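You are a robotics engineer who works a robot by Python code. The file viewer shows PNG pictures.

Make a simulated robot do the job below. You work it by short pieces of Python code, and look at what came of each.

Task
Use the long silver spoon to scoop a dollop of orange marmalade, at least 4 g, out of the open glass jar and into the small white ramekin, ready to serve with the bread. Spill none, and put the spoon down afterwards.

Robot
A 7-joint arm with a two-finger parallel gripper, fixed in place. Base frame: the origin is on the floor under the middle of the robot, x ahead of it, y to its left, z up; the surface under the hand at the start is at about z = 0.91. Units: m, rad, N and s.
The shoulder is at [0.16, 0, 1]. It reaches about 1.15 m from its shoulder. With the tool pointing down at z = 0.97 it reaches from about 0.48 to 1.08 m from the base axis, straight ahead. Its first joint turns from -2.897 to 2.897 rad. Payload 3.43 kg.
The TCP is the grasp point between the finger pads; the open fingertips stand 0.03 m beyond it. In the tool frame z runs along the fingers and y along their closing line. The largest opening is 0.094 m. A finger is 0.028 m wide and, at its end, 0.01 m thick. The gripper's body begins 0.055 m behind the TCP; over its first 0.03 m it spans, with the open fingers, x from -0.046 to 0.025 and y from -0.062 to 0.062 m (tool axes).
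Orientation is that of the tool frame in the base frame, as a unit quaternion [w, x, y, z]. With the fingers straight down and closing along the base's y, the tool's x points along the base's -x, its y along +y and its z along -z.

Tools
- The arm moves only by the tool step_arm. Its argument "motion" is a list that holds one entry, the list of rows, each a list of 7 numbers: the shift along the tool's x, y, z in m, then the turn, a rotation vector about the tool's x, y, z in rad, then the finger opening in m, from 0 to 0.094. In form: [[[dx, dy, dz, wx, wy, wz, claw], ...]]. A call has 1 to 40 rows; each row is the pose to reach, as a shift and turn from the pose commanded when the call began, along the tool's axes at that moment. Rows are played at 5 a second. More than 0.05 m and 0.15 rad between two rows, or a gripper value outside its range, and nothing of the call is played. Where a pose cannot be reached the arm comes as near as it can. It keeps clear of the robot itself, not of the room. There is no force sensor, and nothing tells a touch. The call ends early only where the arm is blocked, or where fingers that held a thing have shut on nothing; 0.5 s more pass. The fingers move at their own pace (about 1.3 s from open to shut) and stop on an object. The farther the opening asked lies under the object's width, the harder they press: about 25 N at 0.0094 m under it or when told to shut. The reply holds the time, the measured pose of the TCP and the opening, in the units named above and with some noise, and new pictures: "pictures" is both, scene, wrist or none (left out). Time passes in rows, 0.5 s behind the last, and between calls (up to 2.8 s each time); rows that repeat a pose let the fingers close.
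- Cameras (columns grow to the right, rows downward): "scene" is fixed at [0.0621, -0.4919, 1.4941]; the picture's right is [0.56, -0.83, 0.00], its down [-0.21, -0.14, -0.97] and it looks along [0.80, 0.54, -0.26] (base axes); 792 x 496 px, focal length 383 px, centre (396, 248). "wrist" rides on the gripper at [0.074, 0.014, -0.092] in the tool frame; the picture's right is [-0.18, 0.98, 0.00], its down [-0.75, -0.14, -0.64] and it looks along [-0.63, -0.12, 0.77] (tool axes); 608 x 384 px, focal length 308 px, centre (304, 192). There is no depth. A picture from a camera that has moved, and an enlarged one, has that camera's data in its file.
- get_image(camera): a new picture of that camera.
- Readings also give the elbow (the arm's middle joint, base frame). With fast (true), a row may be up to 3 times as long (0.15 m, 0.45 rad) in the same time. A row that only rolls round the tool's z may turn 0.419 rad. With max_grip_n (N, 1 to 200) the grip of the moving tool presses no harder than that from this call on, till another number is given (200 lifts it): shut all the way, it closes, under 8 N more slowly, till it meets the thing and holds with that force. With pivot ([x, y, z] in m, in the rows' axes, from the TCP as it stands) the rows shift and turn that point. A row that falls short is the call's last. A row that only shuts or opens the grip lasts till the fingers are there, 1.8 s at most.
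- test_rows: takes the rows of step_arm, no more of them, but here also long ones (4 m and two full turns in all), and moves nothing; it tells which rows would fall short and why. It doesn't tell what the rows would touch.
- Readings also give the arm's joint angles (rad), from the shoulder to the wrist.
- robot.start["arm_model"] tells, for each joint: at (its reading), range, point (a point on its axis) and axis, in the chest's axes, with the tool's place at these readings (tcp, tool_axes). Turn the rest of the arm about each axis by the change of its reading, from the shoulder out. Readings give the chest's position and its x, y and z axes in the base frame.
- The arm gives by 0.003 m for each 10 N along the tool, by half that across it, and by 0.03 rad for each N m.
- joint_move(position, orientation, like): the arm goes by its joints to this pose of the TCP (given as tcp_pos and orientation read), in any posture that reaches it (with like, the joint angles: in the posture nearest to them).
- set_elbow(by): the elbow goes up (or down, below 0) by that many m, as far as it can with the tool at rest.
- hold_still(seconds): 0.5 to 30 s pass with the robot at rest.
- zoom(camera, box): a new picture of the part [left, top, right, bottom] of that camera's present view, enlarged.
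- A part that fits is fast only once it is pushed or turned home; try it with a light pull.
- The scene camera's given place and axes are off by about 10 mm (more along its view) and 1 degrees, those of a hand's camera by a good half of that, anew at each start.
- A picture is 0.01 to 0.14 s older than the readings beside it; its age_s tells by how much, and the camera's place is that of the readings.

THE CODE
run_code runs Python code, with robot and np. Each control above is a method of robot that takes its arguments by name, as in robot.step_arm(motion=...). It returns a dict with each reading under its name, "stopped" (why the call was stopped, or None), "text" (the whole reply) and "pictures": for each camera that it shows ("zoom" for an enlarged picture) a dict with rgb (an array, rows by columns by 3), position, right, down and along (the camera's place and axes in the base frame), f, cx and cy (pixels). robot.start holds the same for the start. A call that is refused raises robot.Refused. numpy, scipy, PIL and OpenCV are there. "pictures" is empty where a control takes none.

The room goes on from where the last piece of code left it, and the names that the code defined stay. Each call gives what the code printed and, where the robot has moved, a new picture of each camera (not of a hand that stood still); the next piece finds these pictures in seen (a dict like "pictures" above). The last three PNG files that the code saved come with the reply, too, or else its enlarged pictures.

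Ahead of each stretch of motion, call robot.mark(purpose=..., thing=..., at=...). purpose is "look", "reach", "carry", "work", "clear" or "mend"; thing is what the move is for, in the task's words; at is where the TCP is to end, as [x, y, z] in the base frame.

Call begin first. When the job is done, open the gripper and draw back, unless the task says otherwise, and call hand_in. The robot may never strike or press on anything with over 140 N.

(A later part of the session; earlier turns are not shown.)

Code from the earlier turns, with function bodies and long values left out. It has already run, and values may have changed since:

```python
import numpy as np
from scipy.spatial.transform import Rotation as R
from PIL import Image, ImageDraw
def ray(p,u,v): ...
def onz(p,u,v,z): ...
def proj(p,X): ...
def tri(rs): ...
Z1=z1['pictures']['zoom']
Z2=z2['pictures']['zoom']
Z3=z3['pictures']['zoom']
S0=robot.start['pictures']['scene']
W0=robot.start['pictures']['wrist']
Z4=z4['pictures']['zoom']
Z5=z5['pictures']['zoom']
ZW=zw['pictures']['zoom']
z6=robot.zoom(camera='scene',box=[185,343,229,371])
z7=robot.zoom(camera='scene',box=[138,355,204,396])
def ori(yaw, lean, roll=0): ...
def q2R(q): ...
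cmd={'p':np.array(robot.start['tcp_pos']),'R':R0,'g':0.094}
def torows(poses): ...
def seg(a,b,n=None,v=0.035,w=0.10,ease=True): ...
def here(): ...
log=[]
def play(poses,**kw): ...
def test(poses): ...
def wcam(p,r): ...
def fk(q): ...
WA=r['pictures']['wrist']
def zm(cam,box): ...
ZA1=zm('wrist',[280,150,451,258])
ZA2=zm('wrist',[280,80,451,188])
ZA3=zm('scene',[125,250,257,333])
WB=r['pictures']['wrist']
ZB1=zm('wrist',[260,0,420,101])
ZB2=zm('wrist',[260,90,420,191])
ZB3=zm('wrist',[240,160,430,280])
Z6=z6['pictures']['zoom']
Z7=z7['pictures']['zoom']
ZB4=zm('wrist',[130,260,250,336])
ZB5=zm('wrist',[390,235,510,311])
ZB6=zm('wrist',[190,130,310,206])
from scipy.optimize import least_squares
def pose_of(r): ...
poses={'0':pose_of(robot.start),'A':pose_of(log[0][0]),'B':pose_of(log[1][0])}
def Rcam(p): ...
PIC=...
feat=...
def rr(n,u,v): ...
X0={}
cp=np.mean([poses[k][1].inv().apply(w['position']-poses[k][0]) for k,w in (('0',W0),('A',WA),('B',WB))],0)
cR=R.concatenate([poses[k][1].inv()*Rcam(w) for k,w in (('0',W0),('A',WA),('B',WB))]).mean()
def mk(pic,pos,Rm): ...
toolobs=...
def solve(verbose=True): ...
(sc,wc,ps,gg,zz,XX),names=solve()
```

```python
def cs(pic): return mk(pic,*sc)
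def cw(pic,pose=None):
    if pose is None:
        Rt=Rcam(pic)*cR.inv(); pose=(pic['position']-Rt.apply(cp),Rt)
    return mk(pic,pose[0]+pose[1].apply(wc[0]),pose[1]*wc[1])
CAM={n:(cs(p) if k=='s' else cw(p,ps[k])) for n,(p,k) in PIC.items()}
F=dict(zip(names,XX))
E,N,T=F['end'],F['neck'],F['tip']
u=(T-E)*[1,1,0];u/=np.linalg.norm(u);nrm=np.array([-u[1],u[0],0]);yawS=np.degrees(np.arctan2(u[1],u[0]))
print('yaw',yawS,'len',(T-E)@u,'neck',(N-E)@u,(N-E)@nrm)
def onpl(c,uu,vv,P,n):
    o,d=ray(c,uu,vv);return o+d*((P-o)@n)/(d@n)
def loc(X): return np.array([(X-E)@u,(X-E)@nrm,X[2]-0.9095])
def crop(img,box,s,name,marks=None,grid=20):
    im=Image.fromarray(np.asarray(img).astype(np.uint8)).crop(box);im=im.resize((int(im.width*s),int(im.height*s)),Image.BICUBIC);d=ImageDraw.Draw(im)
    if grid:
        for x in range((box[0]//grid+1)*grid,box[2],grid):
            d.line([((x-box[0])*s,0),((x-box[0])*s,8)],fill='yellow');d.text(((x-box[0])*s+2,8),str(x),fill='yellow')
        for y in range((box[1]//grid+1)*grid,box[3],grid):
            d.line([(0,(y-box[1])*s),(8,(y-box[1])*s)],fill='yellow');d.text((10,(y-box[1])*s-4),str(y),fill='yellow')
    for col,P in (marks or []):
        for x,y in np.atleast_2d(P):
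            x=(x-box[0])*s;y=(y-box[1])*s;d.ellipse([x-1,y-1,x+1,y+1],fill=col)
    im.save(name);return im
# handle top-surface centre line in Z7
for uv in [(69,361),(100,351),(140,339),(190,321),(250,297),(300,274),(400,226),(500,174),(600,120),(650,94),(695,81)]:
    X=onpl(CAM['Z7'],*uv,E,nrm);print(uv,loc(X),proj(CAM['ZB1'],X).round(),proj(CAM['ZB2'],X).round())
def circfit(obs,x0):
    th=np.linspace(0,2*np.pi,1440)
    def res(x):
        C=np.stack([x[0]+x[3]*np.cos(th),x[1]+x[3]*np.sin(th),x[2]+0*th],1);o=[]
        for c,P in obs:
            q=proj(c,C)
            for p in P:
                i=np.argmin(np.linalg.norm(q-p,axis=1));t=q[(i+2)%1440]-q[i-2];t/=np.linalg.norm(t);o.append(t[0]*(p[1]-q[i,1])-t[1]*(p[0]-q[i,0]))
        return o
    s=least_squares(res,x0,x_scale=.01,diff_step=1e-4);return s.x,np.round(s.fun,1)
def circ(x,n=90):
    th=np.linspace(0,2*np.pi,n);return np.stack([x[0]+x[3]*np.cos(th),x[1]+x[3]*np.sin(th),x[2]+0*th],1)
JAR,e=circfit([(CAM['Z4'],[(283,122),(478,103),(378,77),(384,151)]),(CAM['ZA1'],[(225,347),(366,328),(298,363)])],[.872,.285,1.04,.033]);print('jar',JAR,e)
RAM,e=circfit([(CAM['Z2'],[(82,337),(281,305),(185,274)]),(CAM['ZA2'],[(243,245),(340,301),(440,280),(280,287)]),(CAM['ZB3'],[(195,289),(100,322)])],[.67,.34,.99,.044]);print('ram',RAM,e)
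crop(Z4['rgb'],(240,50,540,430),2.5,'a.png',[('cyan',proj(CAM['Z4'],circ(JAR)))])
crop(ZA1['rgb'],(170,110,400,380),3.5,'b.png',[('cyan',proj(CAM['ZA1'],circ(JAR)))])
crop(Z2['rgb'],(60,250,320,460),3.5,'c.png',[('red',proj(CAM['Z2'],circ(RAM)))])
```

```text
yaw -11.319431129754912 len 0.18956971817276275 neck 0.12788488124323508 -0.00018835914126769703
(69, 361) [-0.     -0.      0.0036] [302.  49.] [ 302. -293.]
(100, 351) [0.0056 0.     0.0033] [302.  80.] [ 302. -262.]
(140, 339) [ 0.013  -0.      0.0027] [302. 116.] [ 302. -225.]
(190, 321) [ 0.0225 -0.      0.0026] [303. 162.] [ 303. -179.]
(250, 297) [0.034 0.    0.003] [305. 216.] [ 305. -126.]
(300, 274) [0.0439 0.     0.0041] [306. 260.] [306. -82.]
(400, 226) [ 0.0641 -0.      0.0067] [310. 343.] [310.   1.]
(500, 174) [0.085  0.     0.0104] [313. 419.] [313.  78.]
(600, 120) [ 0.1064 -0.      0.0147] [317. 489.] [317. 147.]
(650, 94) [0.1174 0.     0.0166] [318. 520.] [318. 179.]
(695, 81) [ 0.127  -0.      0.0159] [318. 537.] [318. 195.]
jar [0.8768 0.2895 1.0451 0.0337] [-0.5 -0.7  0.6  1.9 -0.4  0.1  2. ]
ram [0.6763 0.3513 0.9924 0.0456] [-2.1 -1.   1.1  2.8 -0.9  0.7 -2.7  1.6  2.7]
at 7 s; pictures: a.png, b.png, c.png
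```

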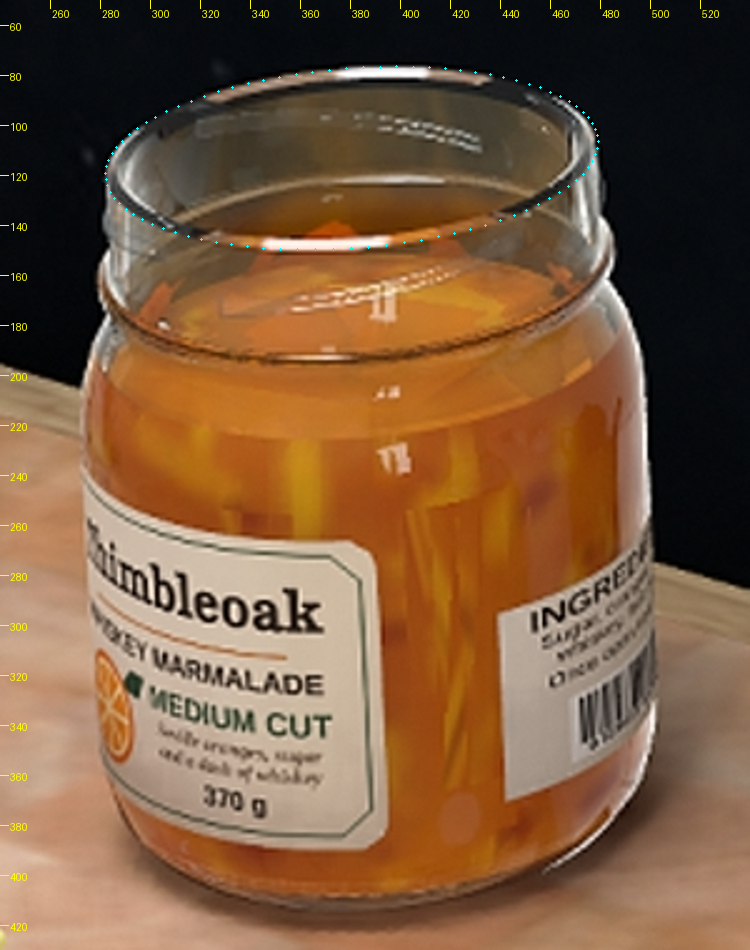

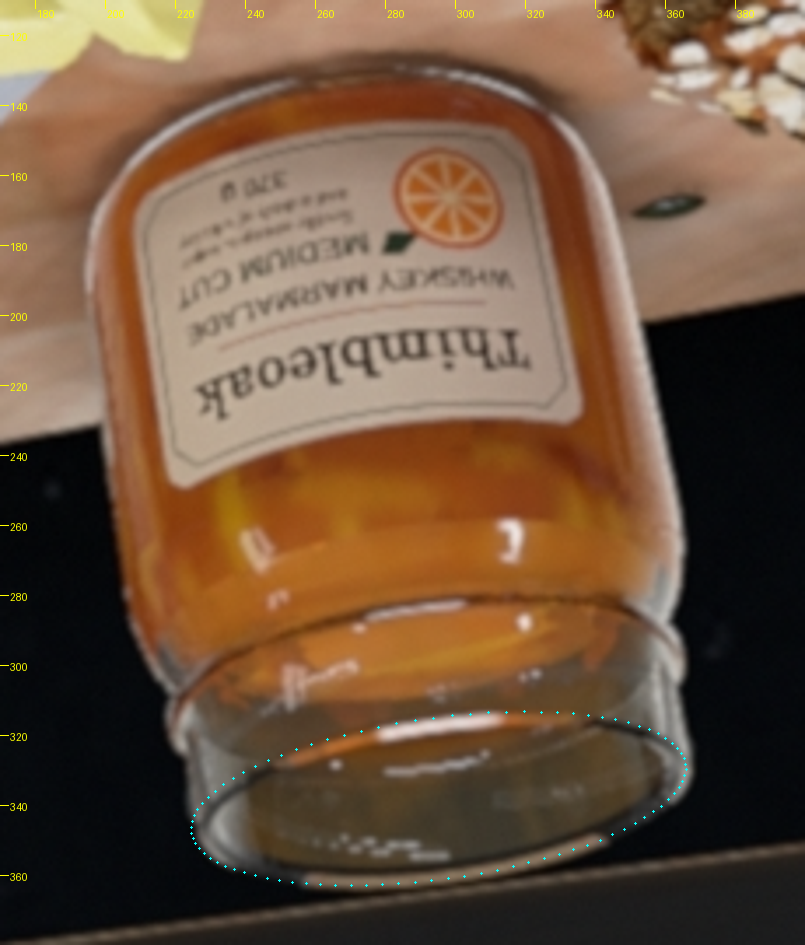

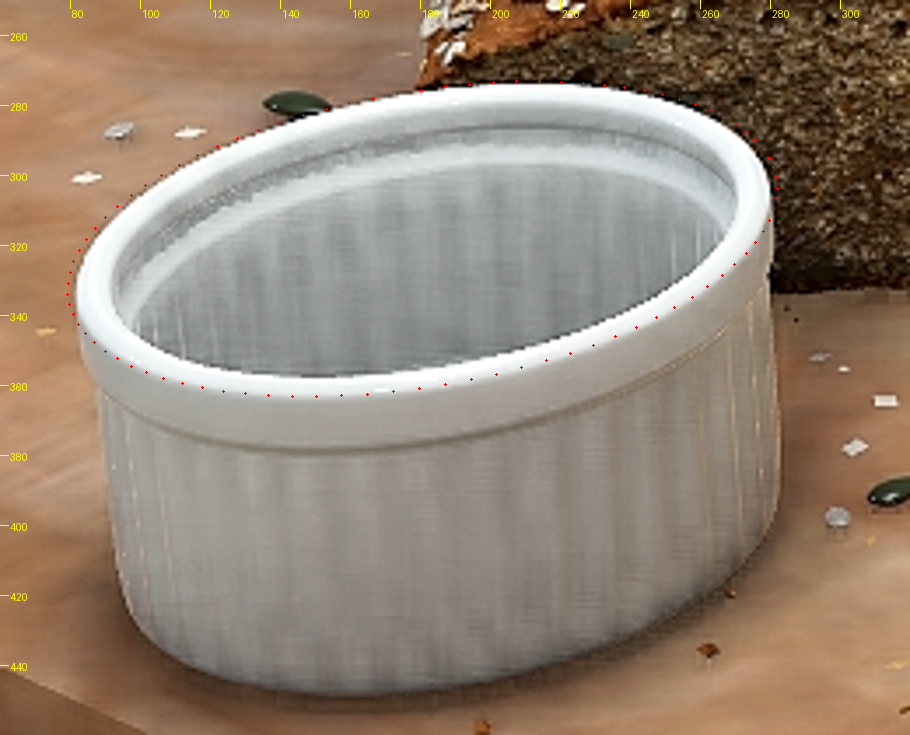

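```python
import cv2
def warp(c,x0,x1,y0,y1,z,res=0.0005):
    xs=np.arange(x0,x1,res);ys=np.arange(y0,y1,res);X,Y=np.meshgrid(xs,ys);P=np.stack([X,Y,0*X+z],-1)
    q=proj(c,P).astype(np.float32)-0.5
    g=cv2.cvtColor(np.asarray(c['rgb']).astype(np.uint8),cv2.COLOR_RGB2GRAY).astype(np.float32)
    w=cv2.remap(g,q[...,0],q[...,1],cv2.INTER_LINEAR,borderValue=np.nan)
    return cv2.GaussianBlur(w,(0,0),1.2)-cv2.GaussianBlur(w,(0,0),6)
ZB7=zm('wrist',[150,40,330,154]);ZB8=zm('wrist',[350,0,530,114])
for cW,box in ((cw(ZB7,ps['B']),(.445,.52,.43,.49)),(cw(ZB8,ps['B']),(.445,.50,.535,.59))):
    out=[]
    for z in np.arange(.903,.917,.0005):
        a=warp(cW,*box,z);b=warp(CAM['Z1'],*box,z);m=np.isfinite(a+b)
        out.append((round(float(np.corrcoef(a[m],b[m])[0,1]),3),round(float(z),4)))
    print(sorted(out)[::-1][:5])
for n,l,r_,h in [('ZB1',(262,95),(340,80),.002),('ZB1',(267,175),(338,160),.0015),('ZB1',(277,265),(335,255),.003),('ZB1',(285,347),(331,340),.0055),('ZB2',(296,80),(329,76),.009),('ZB2',(302,149),(327,145),.0135),('ZB2',(243,248),(385,222),.0135)]:
    a=loc(onz(CAM[n],*l,.9095+h));b=loc(onz(CAM[n],*r_,.9095+h));print(a,b,b[1]-a[1],(a[1]+b[1])/2)
# marmalade level
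for z in (1.015,1.018,1.021):
    for n,uv in (('Z4',(370,225)),('Z4',(460,207)),('ZA1',(290,261))):
        X=onz(CAM[n],*uv,z);print(z,n,round(np.linalg.norm(X[:2]-JAR[:2]),4),end=' | ')
    print()
for uv in [(273,220),(499,220),(502,330),(284,350)]:
    o,d=ray(CAM['Z4'],*uv);d2=d[:2]/np.linalg.norm(d[:2]);w=JAR[:2]-o[:2];print('body r',d2[0]*w[1]-d2[1]*w[0],'z',o[2]+d[2]/np.linalg.norm(d[:2])*(w@d2))
```

```text
[(0.791, 0.911), (0.789, 0.9105), (0.735, 0.9115), (0.715, 0.91), (0.643, 0.912)]
[(0.924, 0.911), (0.917, 0.9105), (0.864, 0.9115), (0.837, 0.91), (0.761, 0.912)]
[ 0.0082 -0.0062  0.002 ] [0.0081 0.0061 0.002 ] 0.012327008103604323 -5.584915489003977e-05
[ 0.0248 -0.0061  0.0015] [0.0243 0.0061 0.0015] 0.012170854137511119 -3.517734979780656e-05
[ 0.045  -0.0054  0.003 ] [0.045  0.0055 0.003 ] 0.01085392899688124 6.223143241091333e-05
[ 0.0657 -0.0049  0.0055] [0.0659 0.0045 0.0055] 0.009335363092191008 -0.0001893200822632858
[ 0.0869 -0.0036  0.009 ] [0.0874 0.0036 0.009 ] 0.007220476586002096 1.724597172851703e-05
[ 0.1081 -0.0033  0.0135] [0.1081 0.0026 0.0135] 0.005857374321020416 -0.00036948098697518446
[ 0.1537 -0.0202  0.0135] [0.1511 0.0181 0.0135] 0.0383218553939571 -0.0010135598884514173
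1.015 Z4 0.0273 | 1.015 Z4 0.0304 | 1.015 ZA1 0.025 | 
1.018 Z4 0.0341 | 1.018 Z4 0.0348 | 1.018 ZA1 0.0321 | 
1.021 Z4 0.041 | 1.021 Z4 0.0399 | 1.021 ZA1 0.0393 | 
body r -0.03892516482748609 z 1.0088344002830532
body r 0.03869380002881151 z 1.0021508474082403
body r 0.03799574563331565 z 0.9602590622317344
body r -0.03796597034704097 z 0.959672318093097
at 7 s; pictures: 025_zoom.png, 026_zoom.png
```

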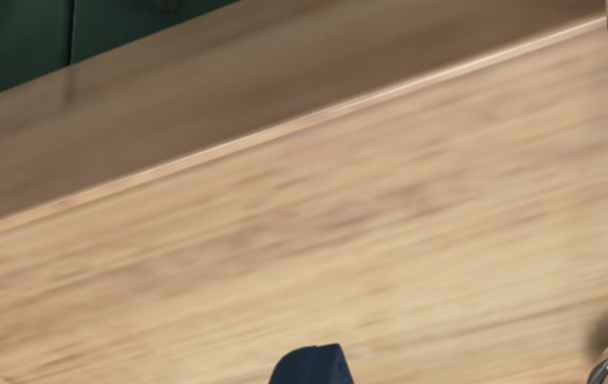

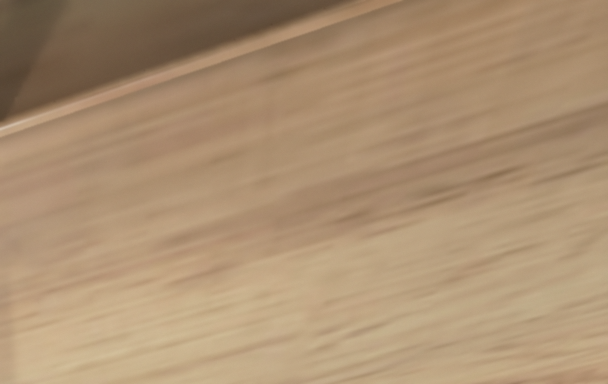

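```python
ZC=0.9108;LEV=1.019
def W(s,n,h): 
    s,n,h=np.broadcast_arrays(s,n,h)
    return np.array([E[0],E[1],ZC])+s[...,None]*u+n[...,None]*nrm+h[...,None]*np.array([0,0,1.])
hs=np.array([0,.0056,.013,.0225,.034,.0439,.0641,.085,.1064,.1174,.127]);hh=np.array([.0036,.0033,.0027,.0026,.003,.0041,.0067,.0104,.0147,.0166,.0159])-.0013
hw=lambda s:np.interp(s,[0,.003,.008,.025,.045,.066,.087,.108,.128],[.001,.005,.0062,.0061,.0054,.0046,.0036,.003,.003])
s_=np.arange(0,.128,.005)
near=W(s_,-hw(s_),np.interp(s_,hs,hh));far=W(s_,hw(s_),np.interp(s_,hs,hh))
crop(Z7['rgb'],(50,150,560,390),2.4,'a.png',[('red',proj(CAM['Z7'],near)),('cyan',proj(CAM['Z7'],far)),('yellow',proj(CAM['Z7'],W(s_,-hw(s_),0.)))])
th=np.linspace(0,2*np.pi,50);sb=.1588+.0308*np.cos(th);rimh=lambda s:np.interp(s,[.128,.1896],[.0142,.0103])
rim=W(sb,.0192*np.sin(th),rimh(sb))
crop(Z6['rgb'],(150,160,640,400),2.4,'b.png',[('red',proj(CAM['Z6'],rim))])
crop(ZB2['rgb'],(220,150,420,320),4,'c.png',[('red',proj(CAM['ZB2'],rim))])
```

```text
at 7 s; pictures: a.png, b.png, c.png
```

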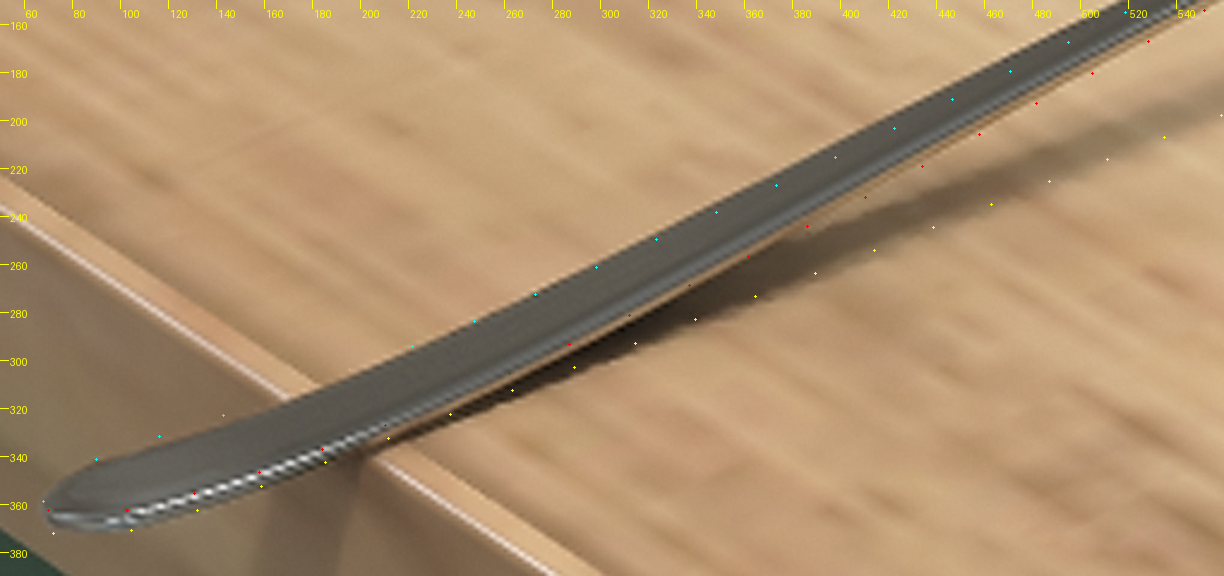

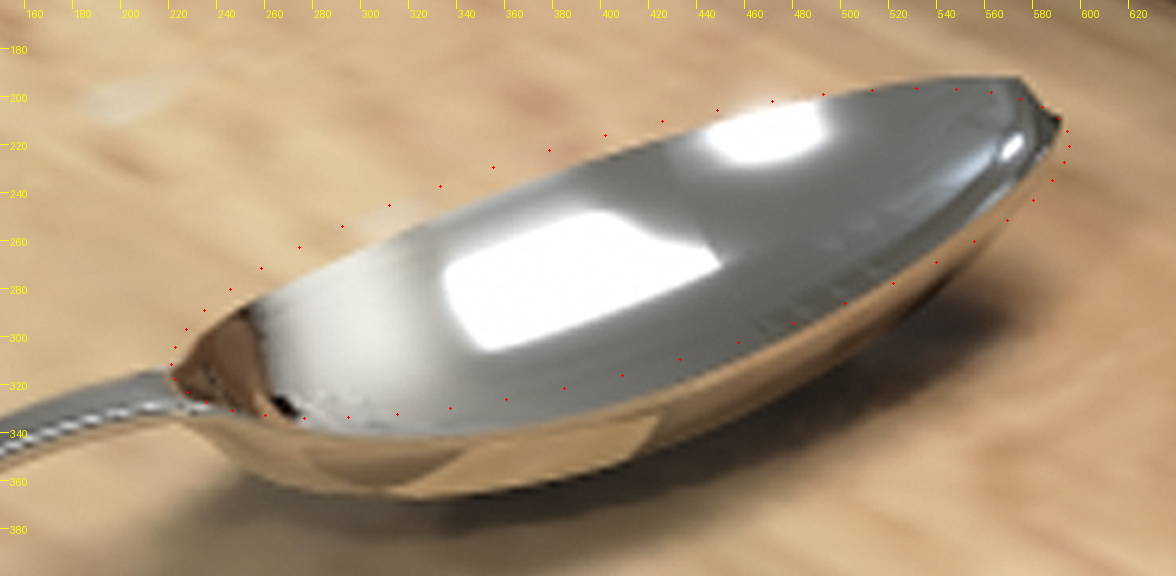

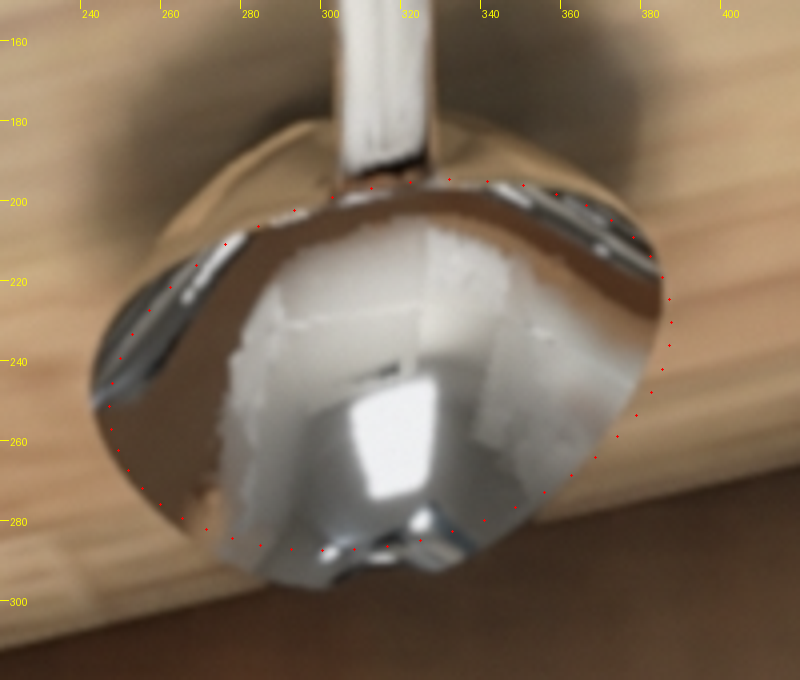

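```python
cmd['p']=cmd['p']+np.array([-.0015,.0003,.0018]);cmd['R']=R.from_rotvec([.0005,.0028,.0024])*cmd['R']
L=18;cl,sl=np.cos(np.radians(L)),np.sin(np.radians(L))
Gs,Gh=.059+.014*cl-.03*sl,.001+.014*sl+.03*cl
G=W(Gs,0.,Gh);RG=ori(yawS,L);print(G)
def bez(P,n,ease=True):
    from math import comb
    P=np.array(P,float);m=len(P)-1;o=[]
    for i in range(1,n+1):
        t=i/n;s=t*t*(3-2*t) if ease else t
        o.append(sum(comb(m,k)*s**k*(1-s)**(m-k)*P[k] for k in range(m+1)))
    return o
P1=(G+[0,0,.010],RG,0.028)
path=seg(here(),P1,n=9);pp=bez([cmd['p'],G+[-.008,0,.04],P1[0]],9);path=[(a,b[1],b[2]) for a,b in zip(pp,path)]
test(path+[(G,RG,.028)])
robot.mark(purpose='reach',thing='long silver spoon',at=[float(x) for x in G])
r=play(path,pictures='wrist')
ZC1=zm('wrist',[220,60,430,193]);c=cw(ZC1)
crop(ZC1['rgb'],(0,0,608,384),2,'a.png',[('red',proj(c,near)),('cyan',proj(c,far))],grid=50)
```

```text
[0.4714 0.511  0.9447]
every row is in reach
t 8.9 stopped None tcp [0.4717, 0.5107, 0.9553] err [ 0.0003 -0.0003  0.0006] rot err [ 0.0027 -0.0029 -0.0007] gap 0.0287 q [-0.38, 0.625, 0.991, 1.96, -1.007, 1.054, 2.101] elbow [0.4364, 0.1479, 1.3903]
at 9 s; pictures: scene, wrist, a.png
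```

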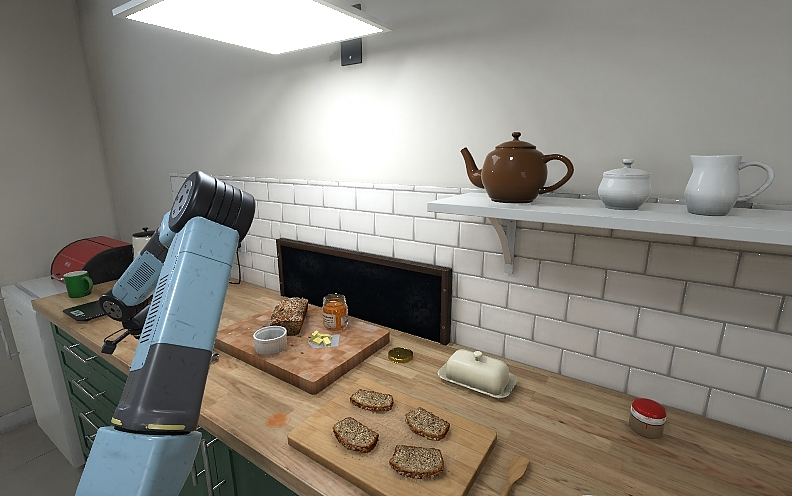

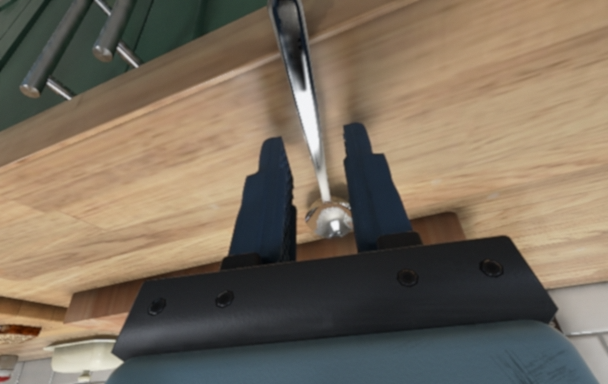

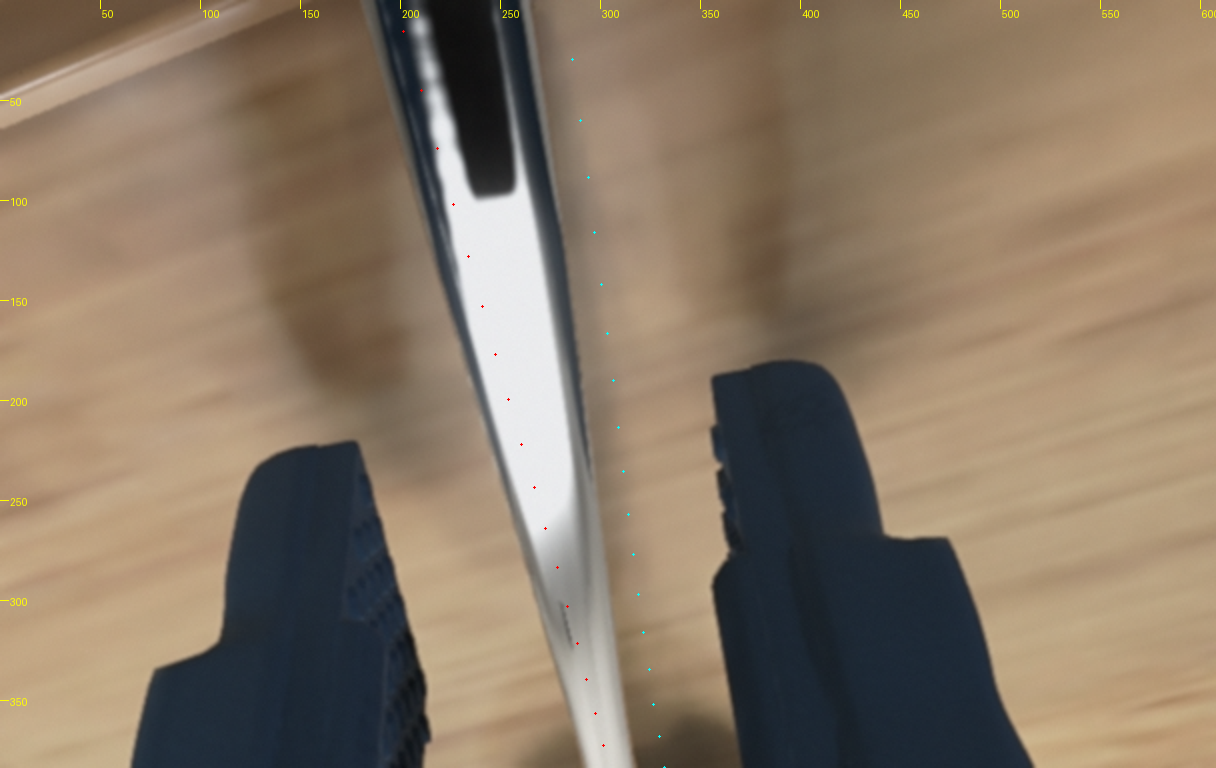

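```python
from scipy.optimize import minimize
gi=robot.get_image(camera='wrist');print(gi.keys(),gi['text'])
WC=gi['pictures']['wrist']
for z in (WC,ZC1,r['pictures']['wrist'],seen['wrist']):
    Rt=Rcam(z)*cR.inv();print(z['position']-Rt.apply(cp),(Rt*cmd['R'].inv()).as_rotvec())
ZC2=zm('wrist',[40,70,280,222]);ZC3=zm('wrist',[360,30,600,182])
def warp2(c,cx,cy,z,half=.018,res=.0004):
    return warp(c,cx-half,cx+half-1e-9,cy-half,cy+half-1e-9,z,res)
poseC=pose_of(r)
ims=[]
for c in (CAM['Z1'],cw(WC,poseC),cw(WB,ps['B'])):
    xs=np.arange(.39,.63,.0005);ys=np.arange(.36,.66,.0005);X,Y=np.meshgrid(xs,ys);q=proj(c,np.stack([X,Y,0*X+ZC],-1)).astype(np.float32)-.5
    ims.append(cv2.remap(np.asarray(c['rgb']).astype(np.uint8),q[...,0],q[...,1],cv2.INTER_LINEAR))
Image.fromarray(np.hstack(ims)).save('a.png')
regs=[(ZC2,(.44,.50,.42,.47)),(ZC3,(.44,.50,.55,.61))]
refs=[warp(CAM['Z1'],*b,ZC) for _,b in regs]
def ncc(x,pr=False):
    pose=(poseC[0]+x[:3]*1e-3,R.from_rotvec(x[3:]*1e-2)*poseC[1]);o=[]
    for (p,b),ref in zip(regs,refs):
        a=warp(cw(p,pose),*b,ZC);m=np.isfinite(a+ref);o.append(np.corrcoef(a[m],ref[m])[0,1])
    if pr:print(o)
    return -sum(o)
for free in (3,6):
    f=lambda y:ncc(np.concatenate([y,np.zeros(6-free)]))+0.01*np.sum(y[3:]**2)
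    s=minimize(f,np.array([0,2.,0,0,0,0])[:free],method='Powell');print(s.x,s.fun);ncc(np.concatenate([s.x,np.zeros(6-free)]),True)
ncc(np.zeros(6),True)
```

```text
dict_keys(['stopped', 'text', 'taken', 'pictures']) taken
[0.471  0.5085 0.9549] [ 0.0025 -0.006   0.0007]
[0.471  0.5085 0.9549] [ 0.0025 -0.006   0.0007]
[0.471  0.5085 0.9549] [ 0.0025 -0.006   0.0007]
[0.471  0.5085 0.9549] [ 0.0025 -0.006   0.0007]
[-1.0567 -1.5955 -0.0012] -1.4319654413663523
[np.float64(0.4782657519715835), np.float64(0.9536996893947689)]
[-1.5273 -1.3286  0.5166 -0.3539 -0.1769  0.2189] -1.5082783585490485
[np.float64(0.5299384962331903), np.float64(0.9803842574598648)]
[np.float64(0.3862935818768141), np.float64(0.40839037943761974)]
at 9 s; pictures: a.png
```

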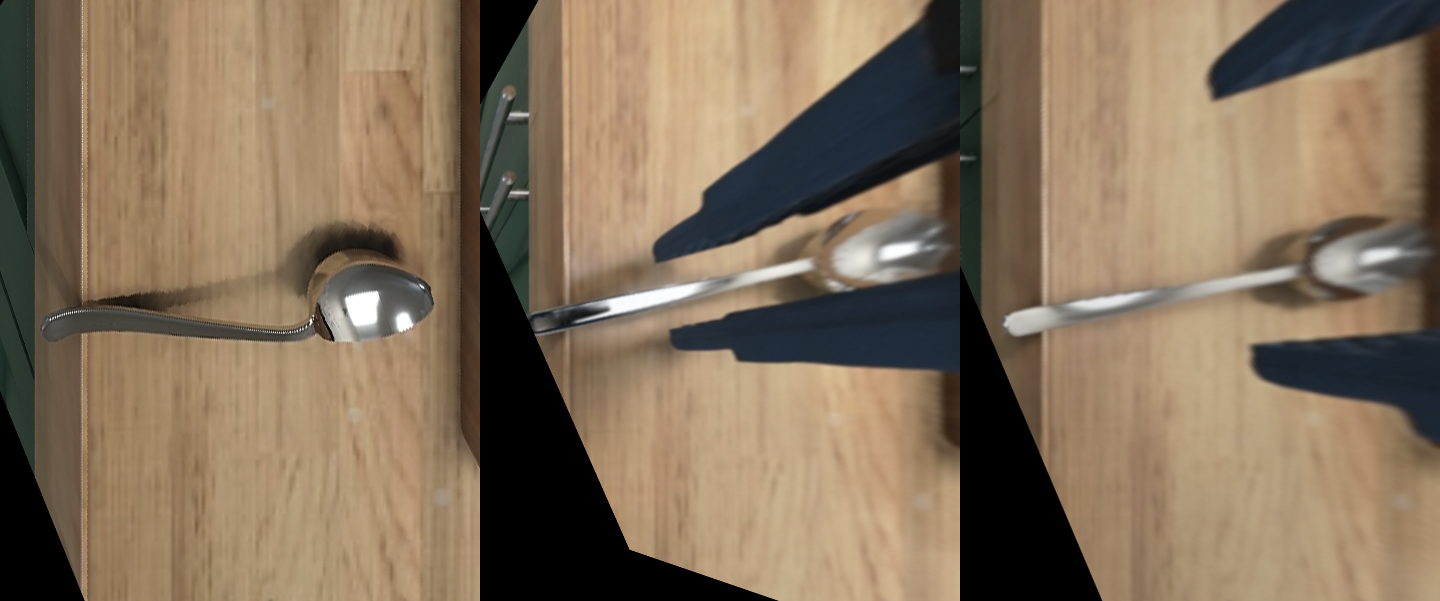

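```python
G2=G+[0.0003,0,-.0007]
path=seg(here(),(G2,RG,0.022),n=3)+[(G2,RG,0.0)]
r=play(path,pictures='wrist')
poseG=pose_of(r)
ZG1=zm('wrist',[220,60,430,193]);ZG2=zm('wrist',[220,0,380,101]);ZG3=zm('wrist',[250,150,410,251])
```

```text
t 10.2 stopped None tcp [0.4718, 0.51, 0.942] err [ 0.0001 -0.001  -0.002 ] rot err [ 0.0029 -0.0009 -0.0007] gap 0.0085 q [-0.393, 0.637, 0.976, 1.963, -1.021, 1.042, 2.115] elbow [0.4392, 0.1557, 1.385]
at 10 s; pictures: scene, wrist, 035_zoom.png, 036_zoom.png, 037_zoom.png
```

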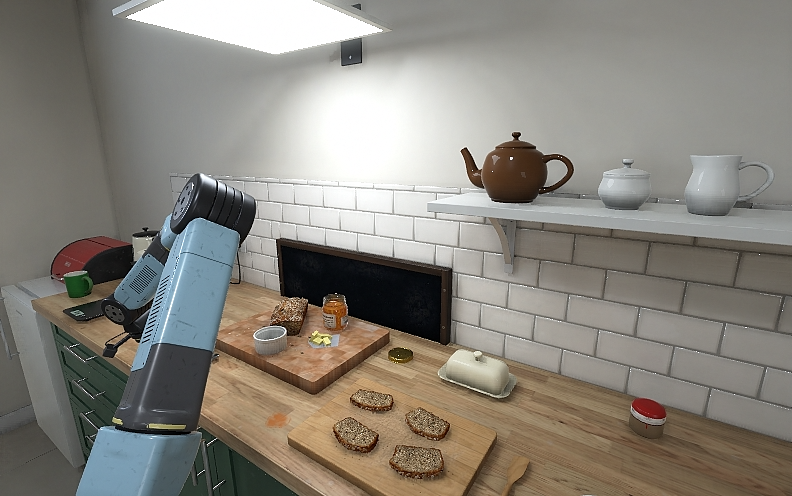

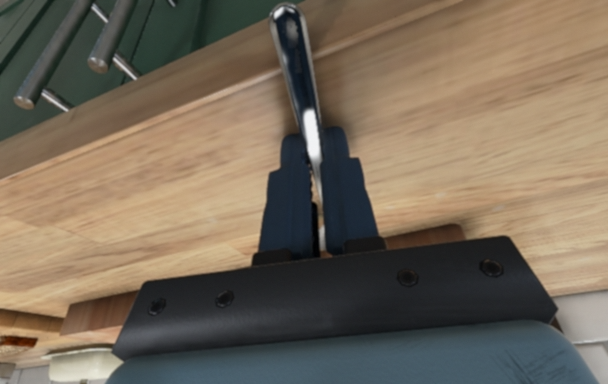

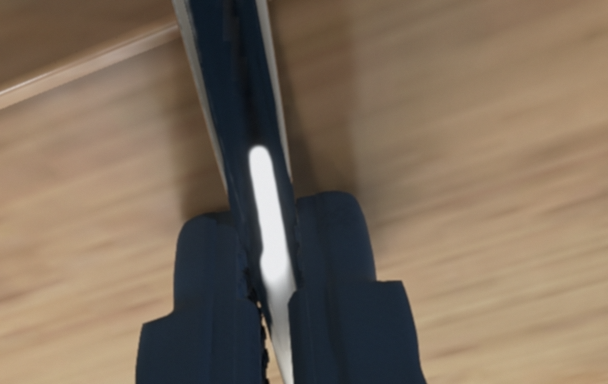

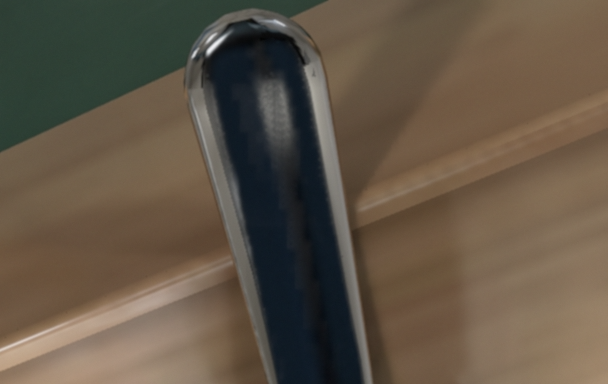

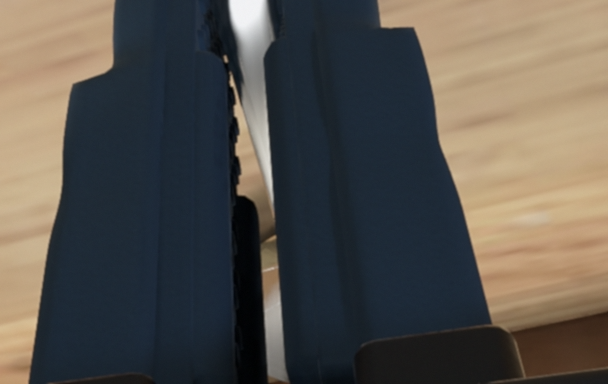

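```python
RS0=R.from_euler('z',yawS,degrees=True);OS0=W(0.,0.,0.)
grip={'R':RG.inv()*RS0,'p':RG.inv().apply(OS0-G2)}   # spoon frame in the tool frame
BC=np.array([.159,0,.012])
def sR(yaw,pitch,roll=0): return R.from_euler('ZYX',[yaw,pitch,roll],degrees=True)
def tool_for(X,Rs,pt=BC):
    Rt=Rs*grip['R'].inv(); return (np.array(X)-Rt.apply(grip['p']+grip['R'].apply(pt)),Rt,0.0)
def sp_world(pose,P): return pose[0]+pose[1].apply(grip['p']+grip['R'].apply(P))
# spoon point model
hh2=hh+np.interp(hs,[0,.04,.085,.127],[0,.0002,.0008,0])
s_=np.arange(0,.128,.002)
Hp=np.concatenate([np.stack([s_,k*hw(s_),np.interp(s_,hs,hh2)+d],1) for k in (-1,1) for d in (-.0012,.0012)])
th=np.linspace(0,2*np.pi,40,endpoint=False)
Bp=np.concatenate([np.stack([.1588+.0308*q*np.cos(th),.0192*q*np.sin(th)*(1-.12*q*np.cos(th)),(.012-.001*np.cos(th))*q**2.4],1) for q in (1,.9,.75,.55,.3)])
Rimp=Bp[:40]
Fp=np.array([[x,y,z] for x in (-.014,-.007,0,.007,.014) for y in (-.0145,-.005,.005,.0145) for z in (.03,.02,.01)]+[[x,y,z] for x in (-.014,.014) for y in (-.02,.02) for z in (.008,-.01)])
Fs=grip['R'].inv().apply(Fp-grip['p'])
ALL=np.concatenate([Hp,Bp,Fs])
# jar wall section (r,z): inner and outer
wall=np.array([(.034,.955),(.0352,1.005),(.0345,1.019),(.0302,1.029),(.0302,1.046),(.034,1.046),(.0355,1.029),(.039,1.01),(.039,.95)])
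def wdist(P):
    Q=np.stack([np.linalg.norm(P[:,:2]-JAR[:2],axis=1),P[:,2]],1);d=np.full(len(P),9.)
    for a,b in zip(wall[:-1],wall[1:]):
        t=np.clip((Q-a)@(b-a)/((b-a)@(b-a)),0,1);d=np.minimum(d,np.linalg.norm(Q-a-t[:,None]*(b-a),axis=1))
    ins=(Q[:,1]<1.046)&(Q[:,0]>np.interp(Q[:,1],wall[:5,1],wall[:5,0]))
    return np.where(ins,-d-1e-3,d)
YAW=-65
def fw(y): return np.array([np.cos(np.radians(y)),np.sin(np.radians(y)),0])
def jp(a,z): return np.array([JAR[0],JAR[1],z])+a*fw(YAW)
def clr(a,z,p): return wdist(jp(a,z)+sR(YAW,p).apply(ALL-BC)).min()
for z in (.995,1.0,1.005,1.01,1.015,1.02,1.025,1.03,1.035,1.04,1.045,1.05,1.055,1.06):
    o=[]
    for p in (70,60,55,50,45,40,35,30,20,10):
        c,a=max((clr(a,z,p),a) for a in np.arange(-.01,.022,.001));o.append(f'{p}:{c*1e3:.1f}@{a*1e3:.0f}' if c>0 else '')
    print(z,' '.join(o))
up=(G2+[0,0,.08],RG,0.)
for y in (-55,-65,-75):
    YAW=y
    test([up,tool_for(jp(-.01,1.10),sR(y,60)),tool_for(jp(0,1.0),sR(y,70)),tool_for(jp(0,1.075),sR(y,0)),tool_for([RAM[0],RAM[1],1.03],sR(y,0)),tool_for([RAM[0],RAM[1],1.0],sR(y,90))])
YAW=-65
```

```text
0.995 70:14.8@6 60:8.3@11 55:4.0@13 50:0.3@15      
1.0 70:15.5@4 60:10.0@10 55:6.2@11 50:2.1@13      
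1.005 70:15.1@5 60:12.1@8 55:8.3@9 50:4.7@11 45:0.7@13     
1.01 70:13.3@4 60:13.7@6 55:10.4@7 50:6.8@9 45:3.3@10 40:0.0@12    
1.015 70:12.2@4 60:12.2@7 55:12.1@5 50:9.1@6 45:6.0@8 40:2.5@9    
1.02 70:11.3@3 60:11.3@5 55:11.3@5 50:11.2@4 45:8.3@5 40:5.3@7 35:2.2@8   
1.025 70:10.9@2 60:10.9@2 55:10.9@3 50:10.9@3 45:10.4@3 40:7.8@4 35:5.1@5 30:2.2@6  
1.03 70:10.9@2 60:10.9@2 55:10.9@2 50:10.8@2 45:10.8@3 40:9.4@2 35:7.4@3 30:4.8@4 20:0.1@6 
1.035 70:10.9@2 60:10.9@2 55:10.9@2 50:10.8@2 45:10.6@2 40:9.9@2 35:8.1@2 30:6.2@1 20:1.9@2 
1.04 70:10.9@2 60:10.9@2 55:10.9@2 50:10.8@2 45:10.5@1 40:9.9@-0 35:8.2@-0 30:6.3@-1 20:2.8@-1 
1.045 70:11.0@-0 60:11.0@-0 55:11.0@-0 50:11.0@-0 45:10.7@-1 40:9.9@-2 35:8.2@-3 30:7.1@-3 20:3.9@-3 10:2.0@-2
1.05 70:11.6@-1 60:11.6@-2 55:11.6@-2 50:11.6@-2 45:11.5@-3 40:10.7@-4 35:9.6@-4 30:8.2@-4 20:6.2@-5 10:3.5@-4
1.055 70:12.5@-1 60:12.6@-3 55:12.6@-4 50:12.7@-5 45:12.8@-5 40:12.4@-5 35:11.3@-6 30:10.2@-6 20:7.8@-6 10:6.6@-6
1.06 70:13.6@-3 60:13.9@-4 55:14.0@-5 50:14.2@-7 45:14.4@-7 40:14.2@-7 35:12.9@-8 30:12.2@-8 20:10.8@-9 10:9.9@-6
every row is in reach
every row is in reach
every row is in reach
at 10 s; pictures: scene, wrist
```

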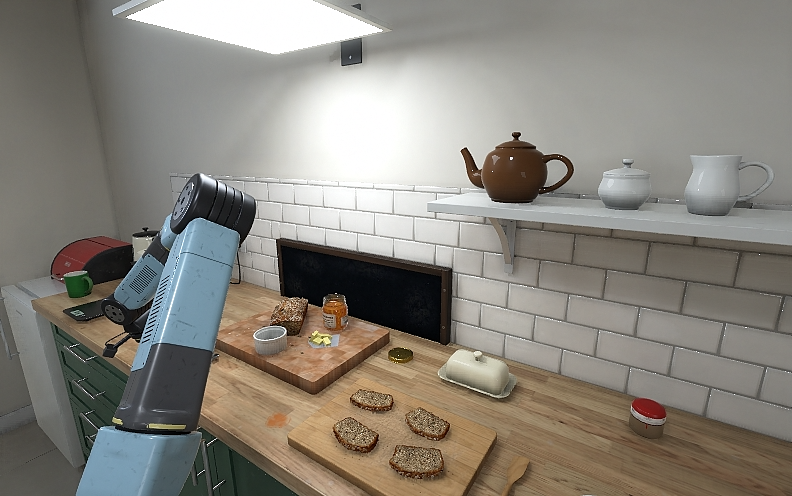

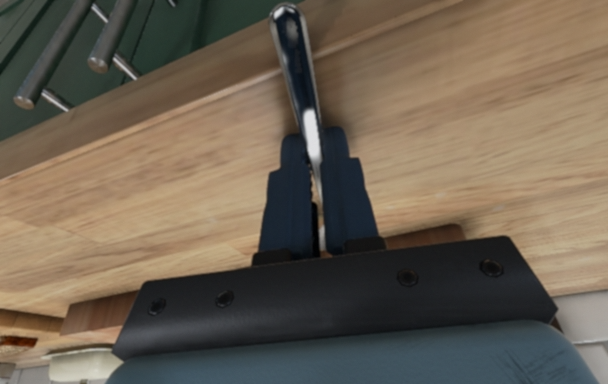

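```python
PRE=tool_for(jp(-.012,1.085),sR(YAW,65))
robot.mark(purpose='carry',thing='long silver spoon to the marmalade jar',at=[float(x) for x in PRE[0]])
r=play(seg(here(),(G2+[0,0,.07],RG,0.),n=6),pictures='wrist')
ZL2=zm('wrist',[220,0,380,101])
Image.fromarray(np.hstack([ZG2['rgb'],ZL2['rgb']]).astype(np.uint8)).save('a.png')
print(PRE[0],PRE[0]-PRE[1].apply([0,0,.205]))
```

```text
t 11.9 stopped None tcp [0.4723, 0.511, 1.0136] err [ 0.0006 -0.     -0.0004] rot err [0.003  0.0031 0.0012] gap 0.0084 q [-0.326, 0.56, 1.065, 1.908, -0.913, 1.127, 2.005] elbow [0.4151, 0.1256, 1.4113]
[0.8628 0.3197 1.1806] [0.9261 0.1838 1.3205]
at 12 s; pictures: scene, wrist, a.png
```

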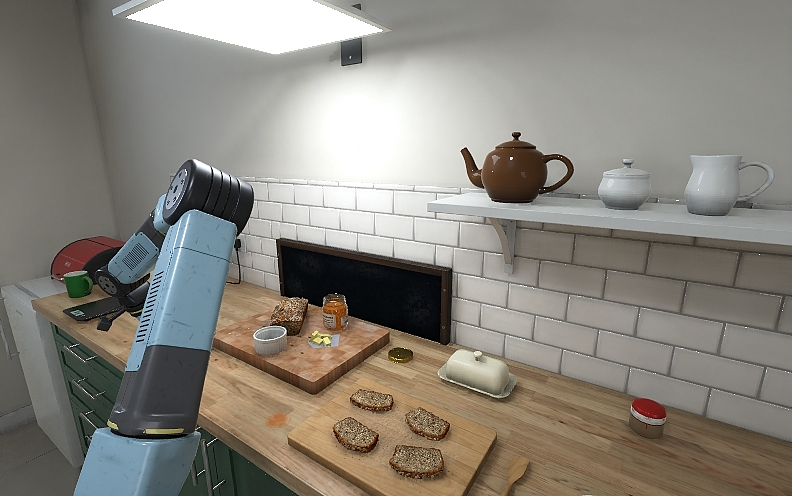

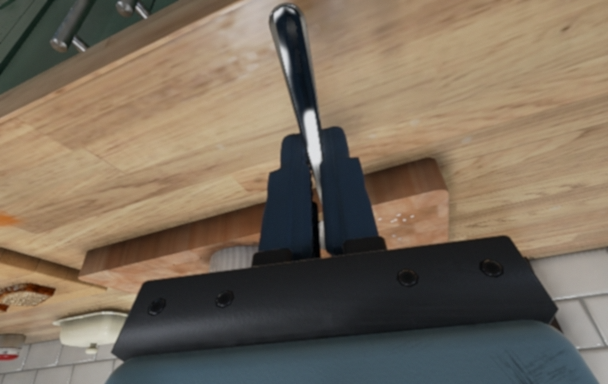

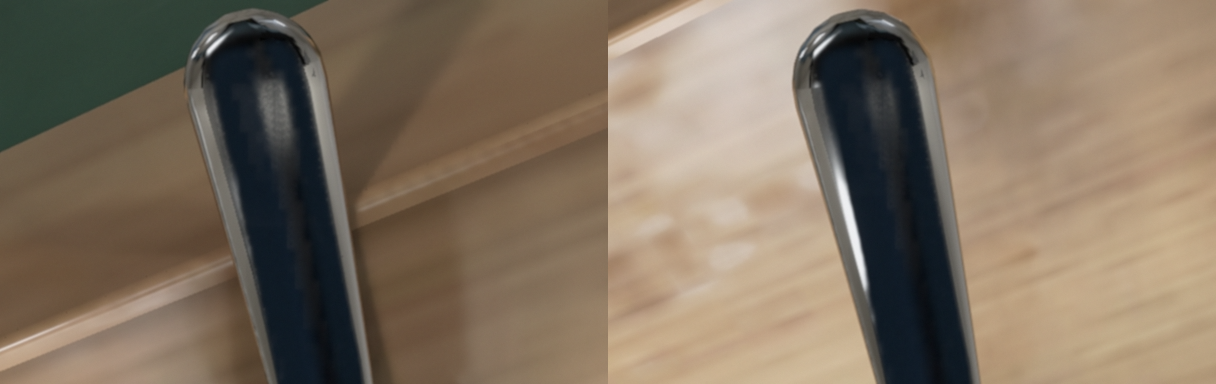

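```python
print('wall',onz(CAM['S0'],455,345,ZC),onz(CAM['S0'],790,443,ZC),'shelf',onpl(CAM['S0'],485,192,np.array([1.03,0,0]),np.array([1.,0,0])))
YAW=-70
PRE=tool_for(jp(-.010,1.085),sR(YAW,66))
n=22
path=seg(here(),PRE,n=n)
pp=bez([cmd['p'],cmd['p']+[.03,-.01,.13],PRE[0]+[-.13,.07,.02],PRE[0]],n);path=[(a,b[1],0.) for a,b in zip(pp,path)]
for p in path[1::3]:
    Pw=sp_world(p,ALL);print(Pw[np.argmin(Pw[:,2])],p[0]-p[1].apply([0,0,.205]))
print(min(np.min(np.linalg.norm(sp_world(p,ALL)[:,None]-circ(JAR)[None],axis=2)) for p in path))
test(path)
robot.mark(purpose='carry',thing='long silver spoon to the marmalade jar',at=[float(x) for x in PRE[0]])
r=play(path)
def look(box,name='a.png',pose=None,extra=[]):
    z=zm('scene',box);c=cs(z);pose=pose or here()
    crop(z['rgb'],(0,0,792,496),1.8,name,[('lime',proj(c,sp_world(pose,Rimp))),('red',proj(c,sp_world(pose,Hp[::6]))),('cyan',proj(c,pose[0]+pose[1].apply(Fp[Fp[:,2]==.03])))]+extra,grid=50);return z
ZP1=look([268,235,400,318])
ZP2=zm('wrist',[200,120,440,272]);Image.fromarray(ZP2['rgb']).save('b.png')
```

```text
wall [ 1.0338 -0.0522  0.9108] [ 1.0378 -0.7892  0.9108] shelf [ 1.03   -0.126   1.3797]
[0.5748 0.4864 0.9878] [0.4164 0.5203 1.2194]
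[0.5875 0.4723 1.0145] [0.4557 0.5    1.2629]
[0.6335 0.4385 1.0458] [0.5373 0.4526 1.3145]
[0.703  0.3905 1.0669] [0.6521 0.3789 1.3494]
[0.7805 0.3389 1.072 ] [0.7703 0.2956 1.3565]
[0.8399 0.3075 1.0665] [0.861  0.225  1.3419]
[0.8713 0.291  1.0587] [0.9096 0.1827 1.3231]
0.019799219458059576
every row is in reach
t 16.6 stopped None tcp [0.8672, 0.3166, 1.1817] err [ 0.0005 -0.0007  0.0007] rot err [-0.0005 -0.0029 -0.0003] gap 0.0084 q [0.326, 0.953, 1.281, 1.131, -0.105, 1.318, 1.854] elbow [0.5668, -0.0939, 1.2795]
at 17 s; pictures: scene, wrist, a.png, b.png
```

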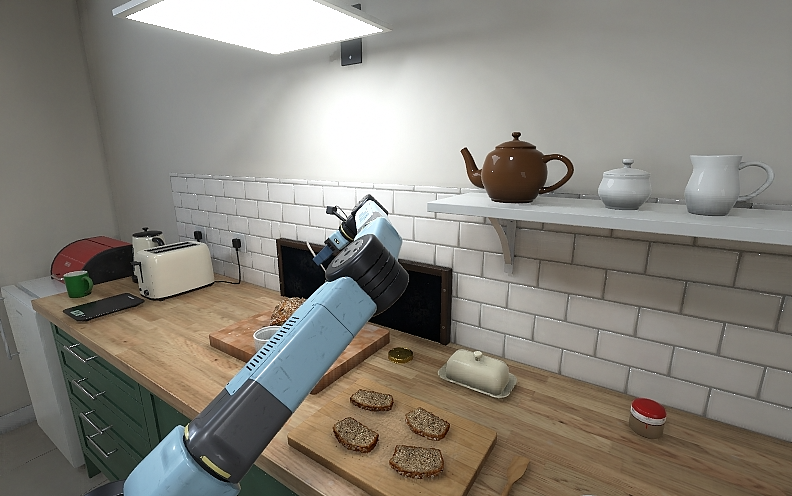

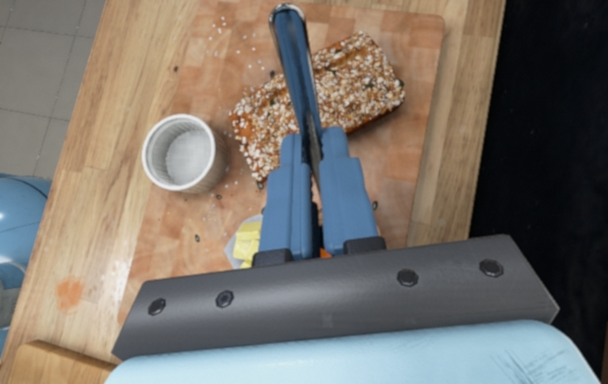

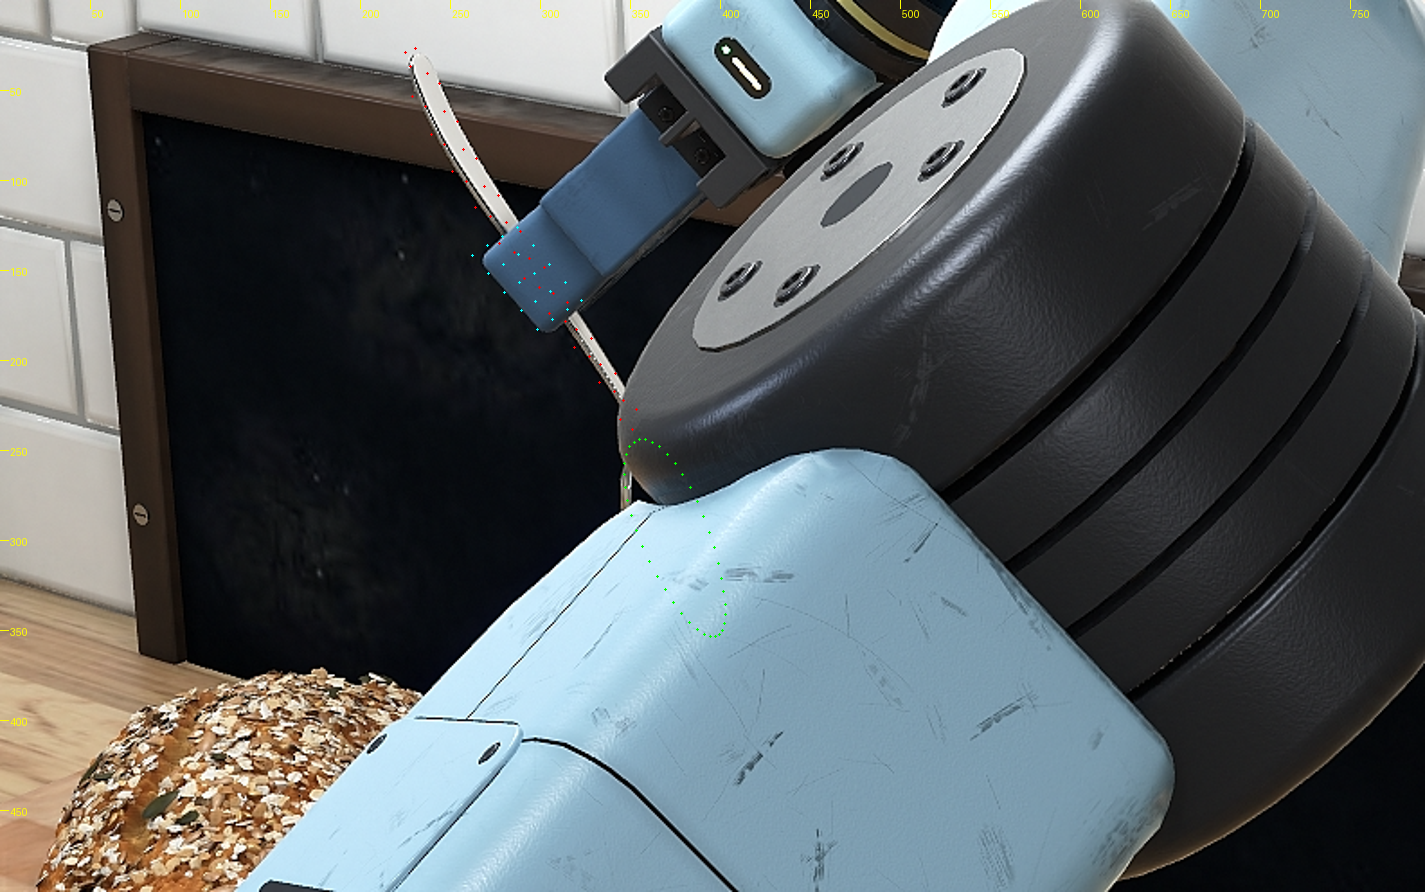

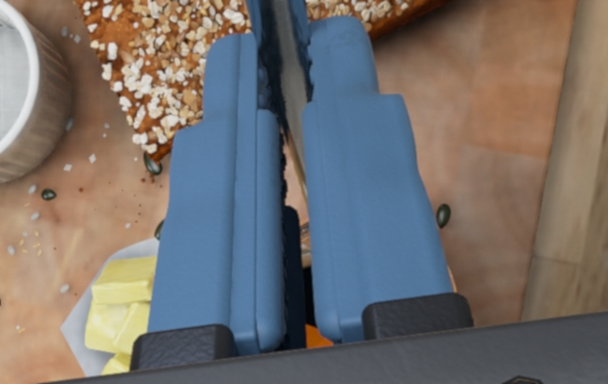

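```python
ZP3=zm('wrist',[120,90,280,191]);poseP=here()
robot.mark(purpose='look',thing='spoon bowl over the jar mouth',at=[float(x) for x in PRE[0]])
r=robot.set_elbow(by=0.13);print(r['text'])
ZP1=look([268,255,400,338])
```

```text
clock: 18.4
tcp_pos: [0.8669, 0.3167, 1.1822]
orientation: [-0.331, 0.524, 0.749, 0.235]
finger_gap: 0.0084
joint angles: [0.01, 0.681, 0.44, 1.131, 0.572, 1.41, 1.457]
elbow: [0.5031, 0.0154, 1.3653]
out of reach, approached as far as the arm can: row 1
chest position: [0.1602, -0.0004, 0.9977]
chest axes: [[1.0, 0.0, -0.0007], [0.0, 1.0, -0.0001], [0.0007, 0.0001, 1.0]]
at 18 s; pictures: scene, wrist, a.png
```

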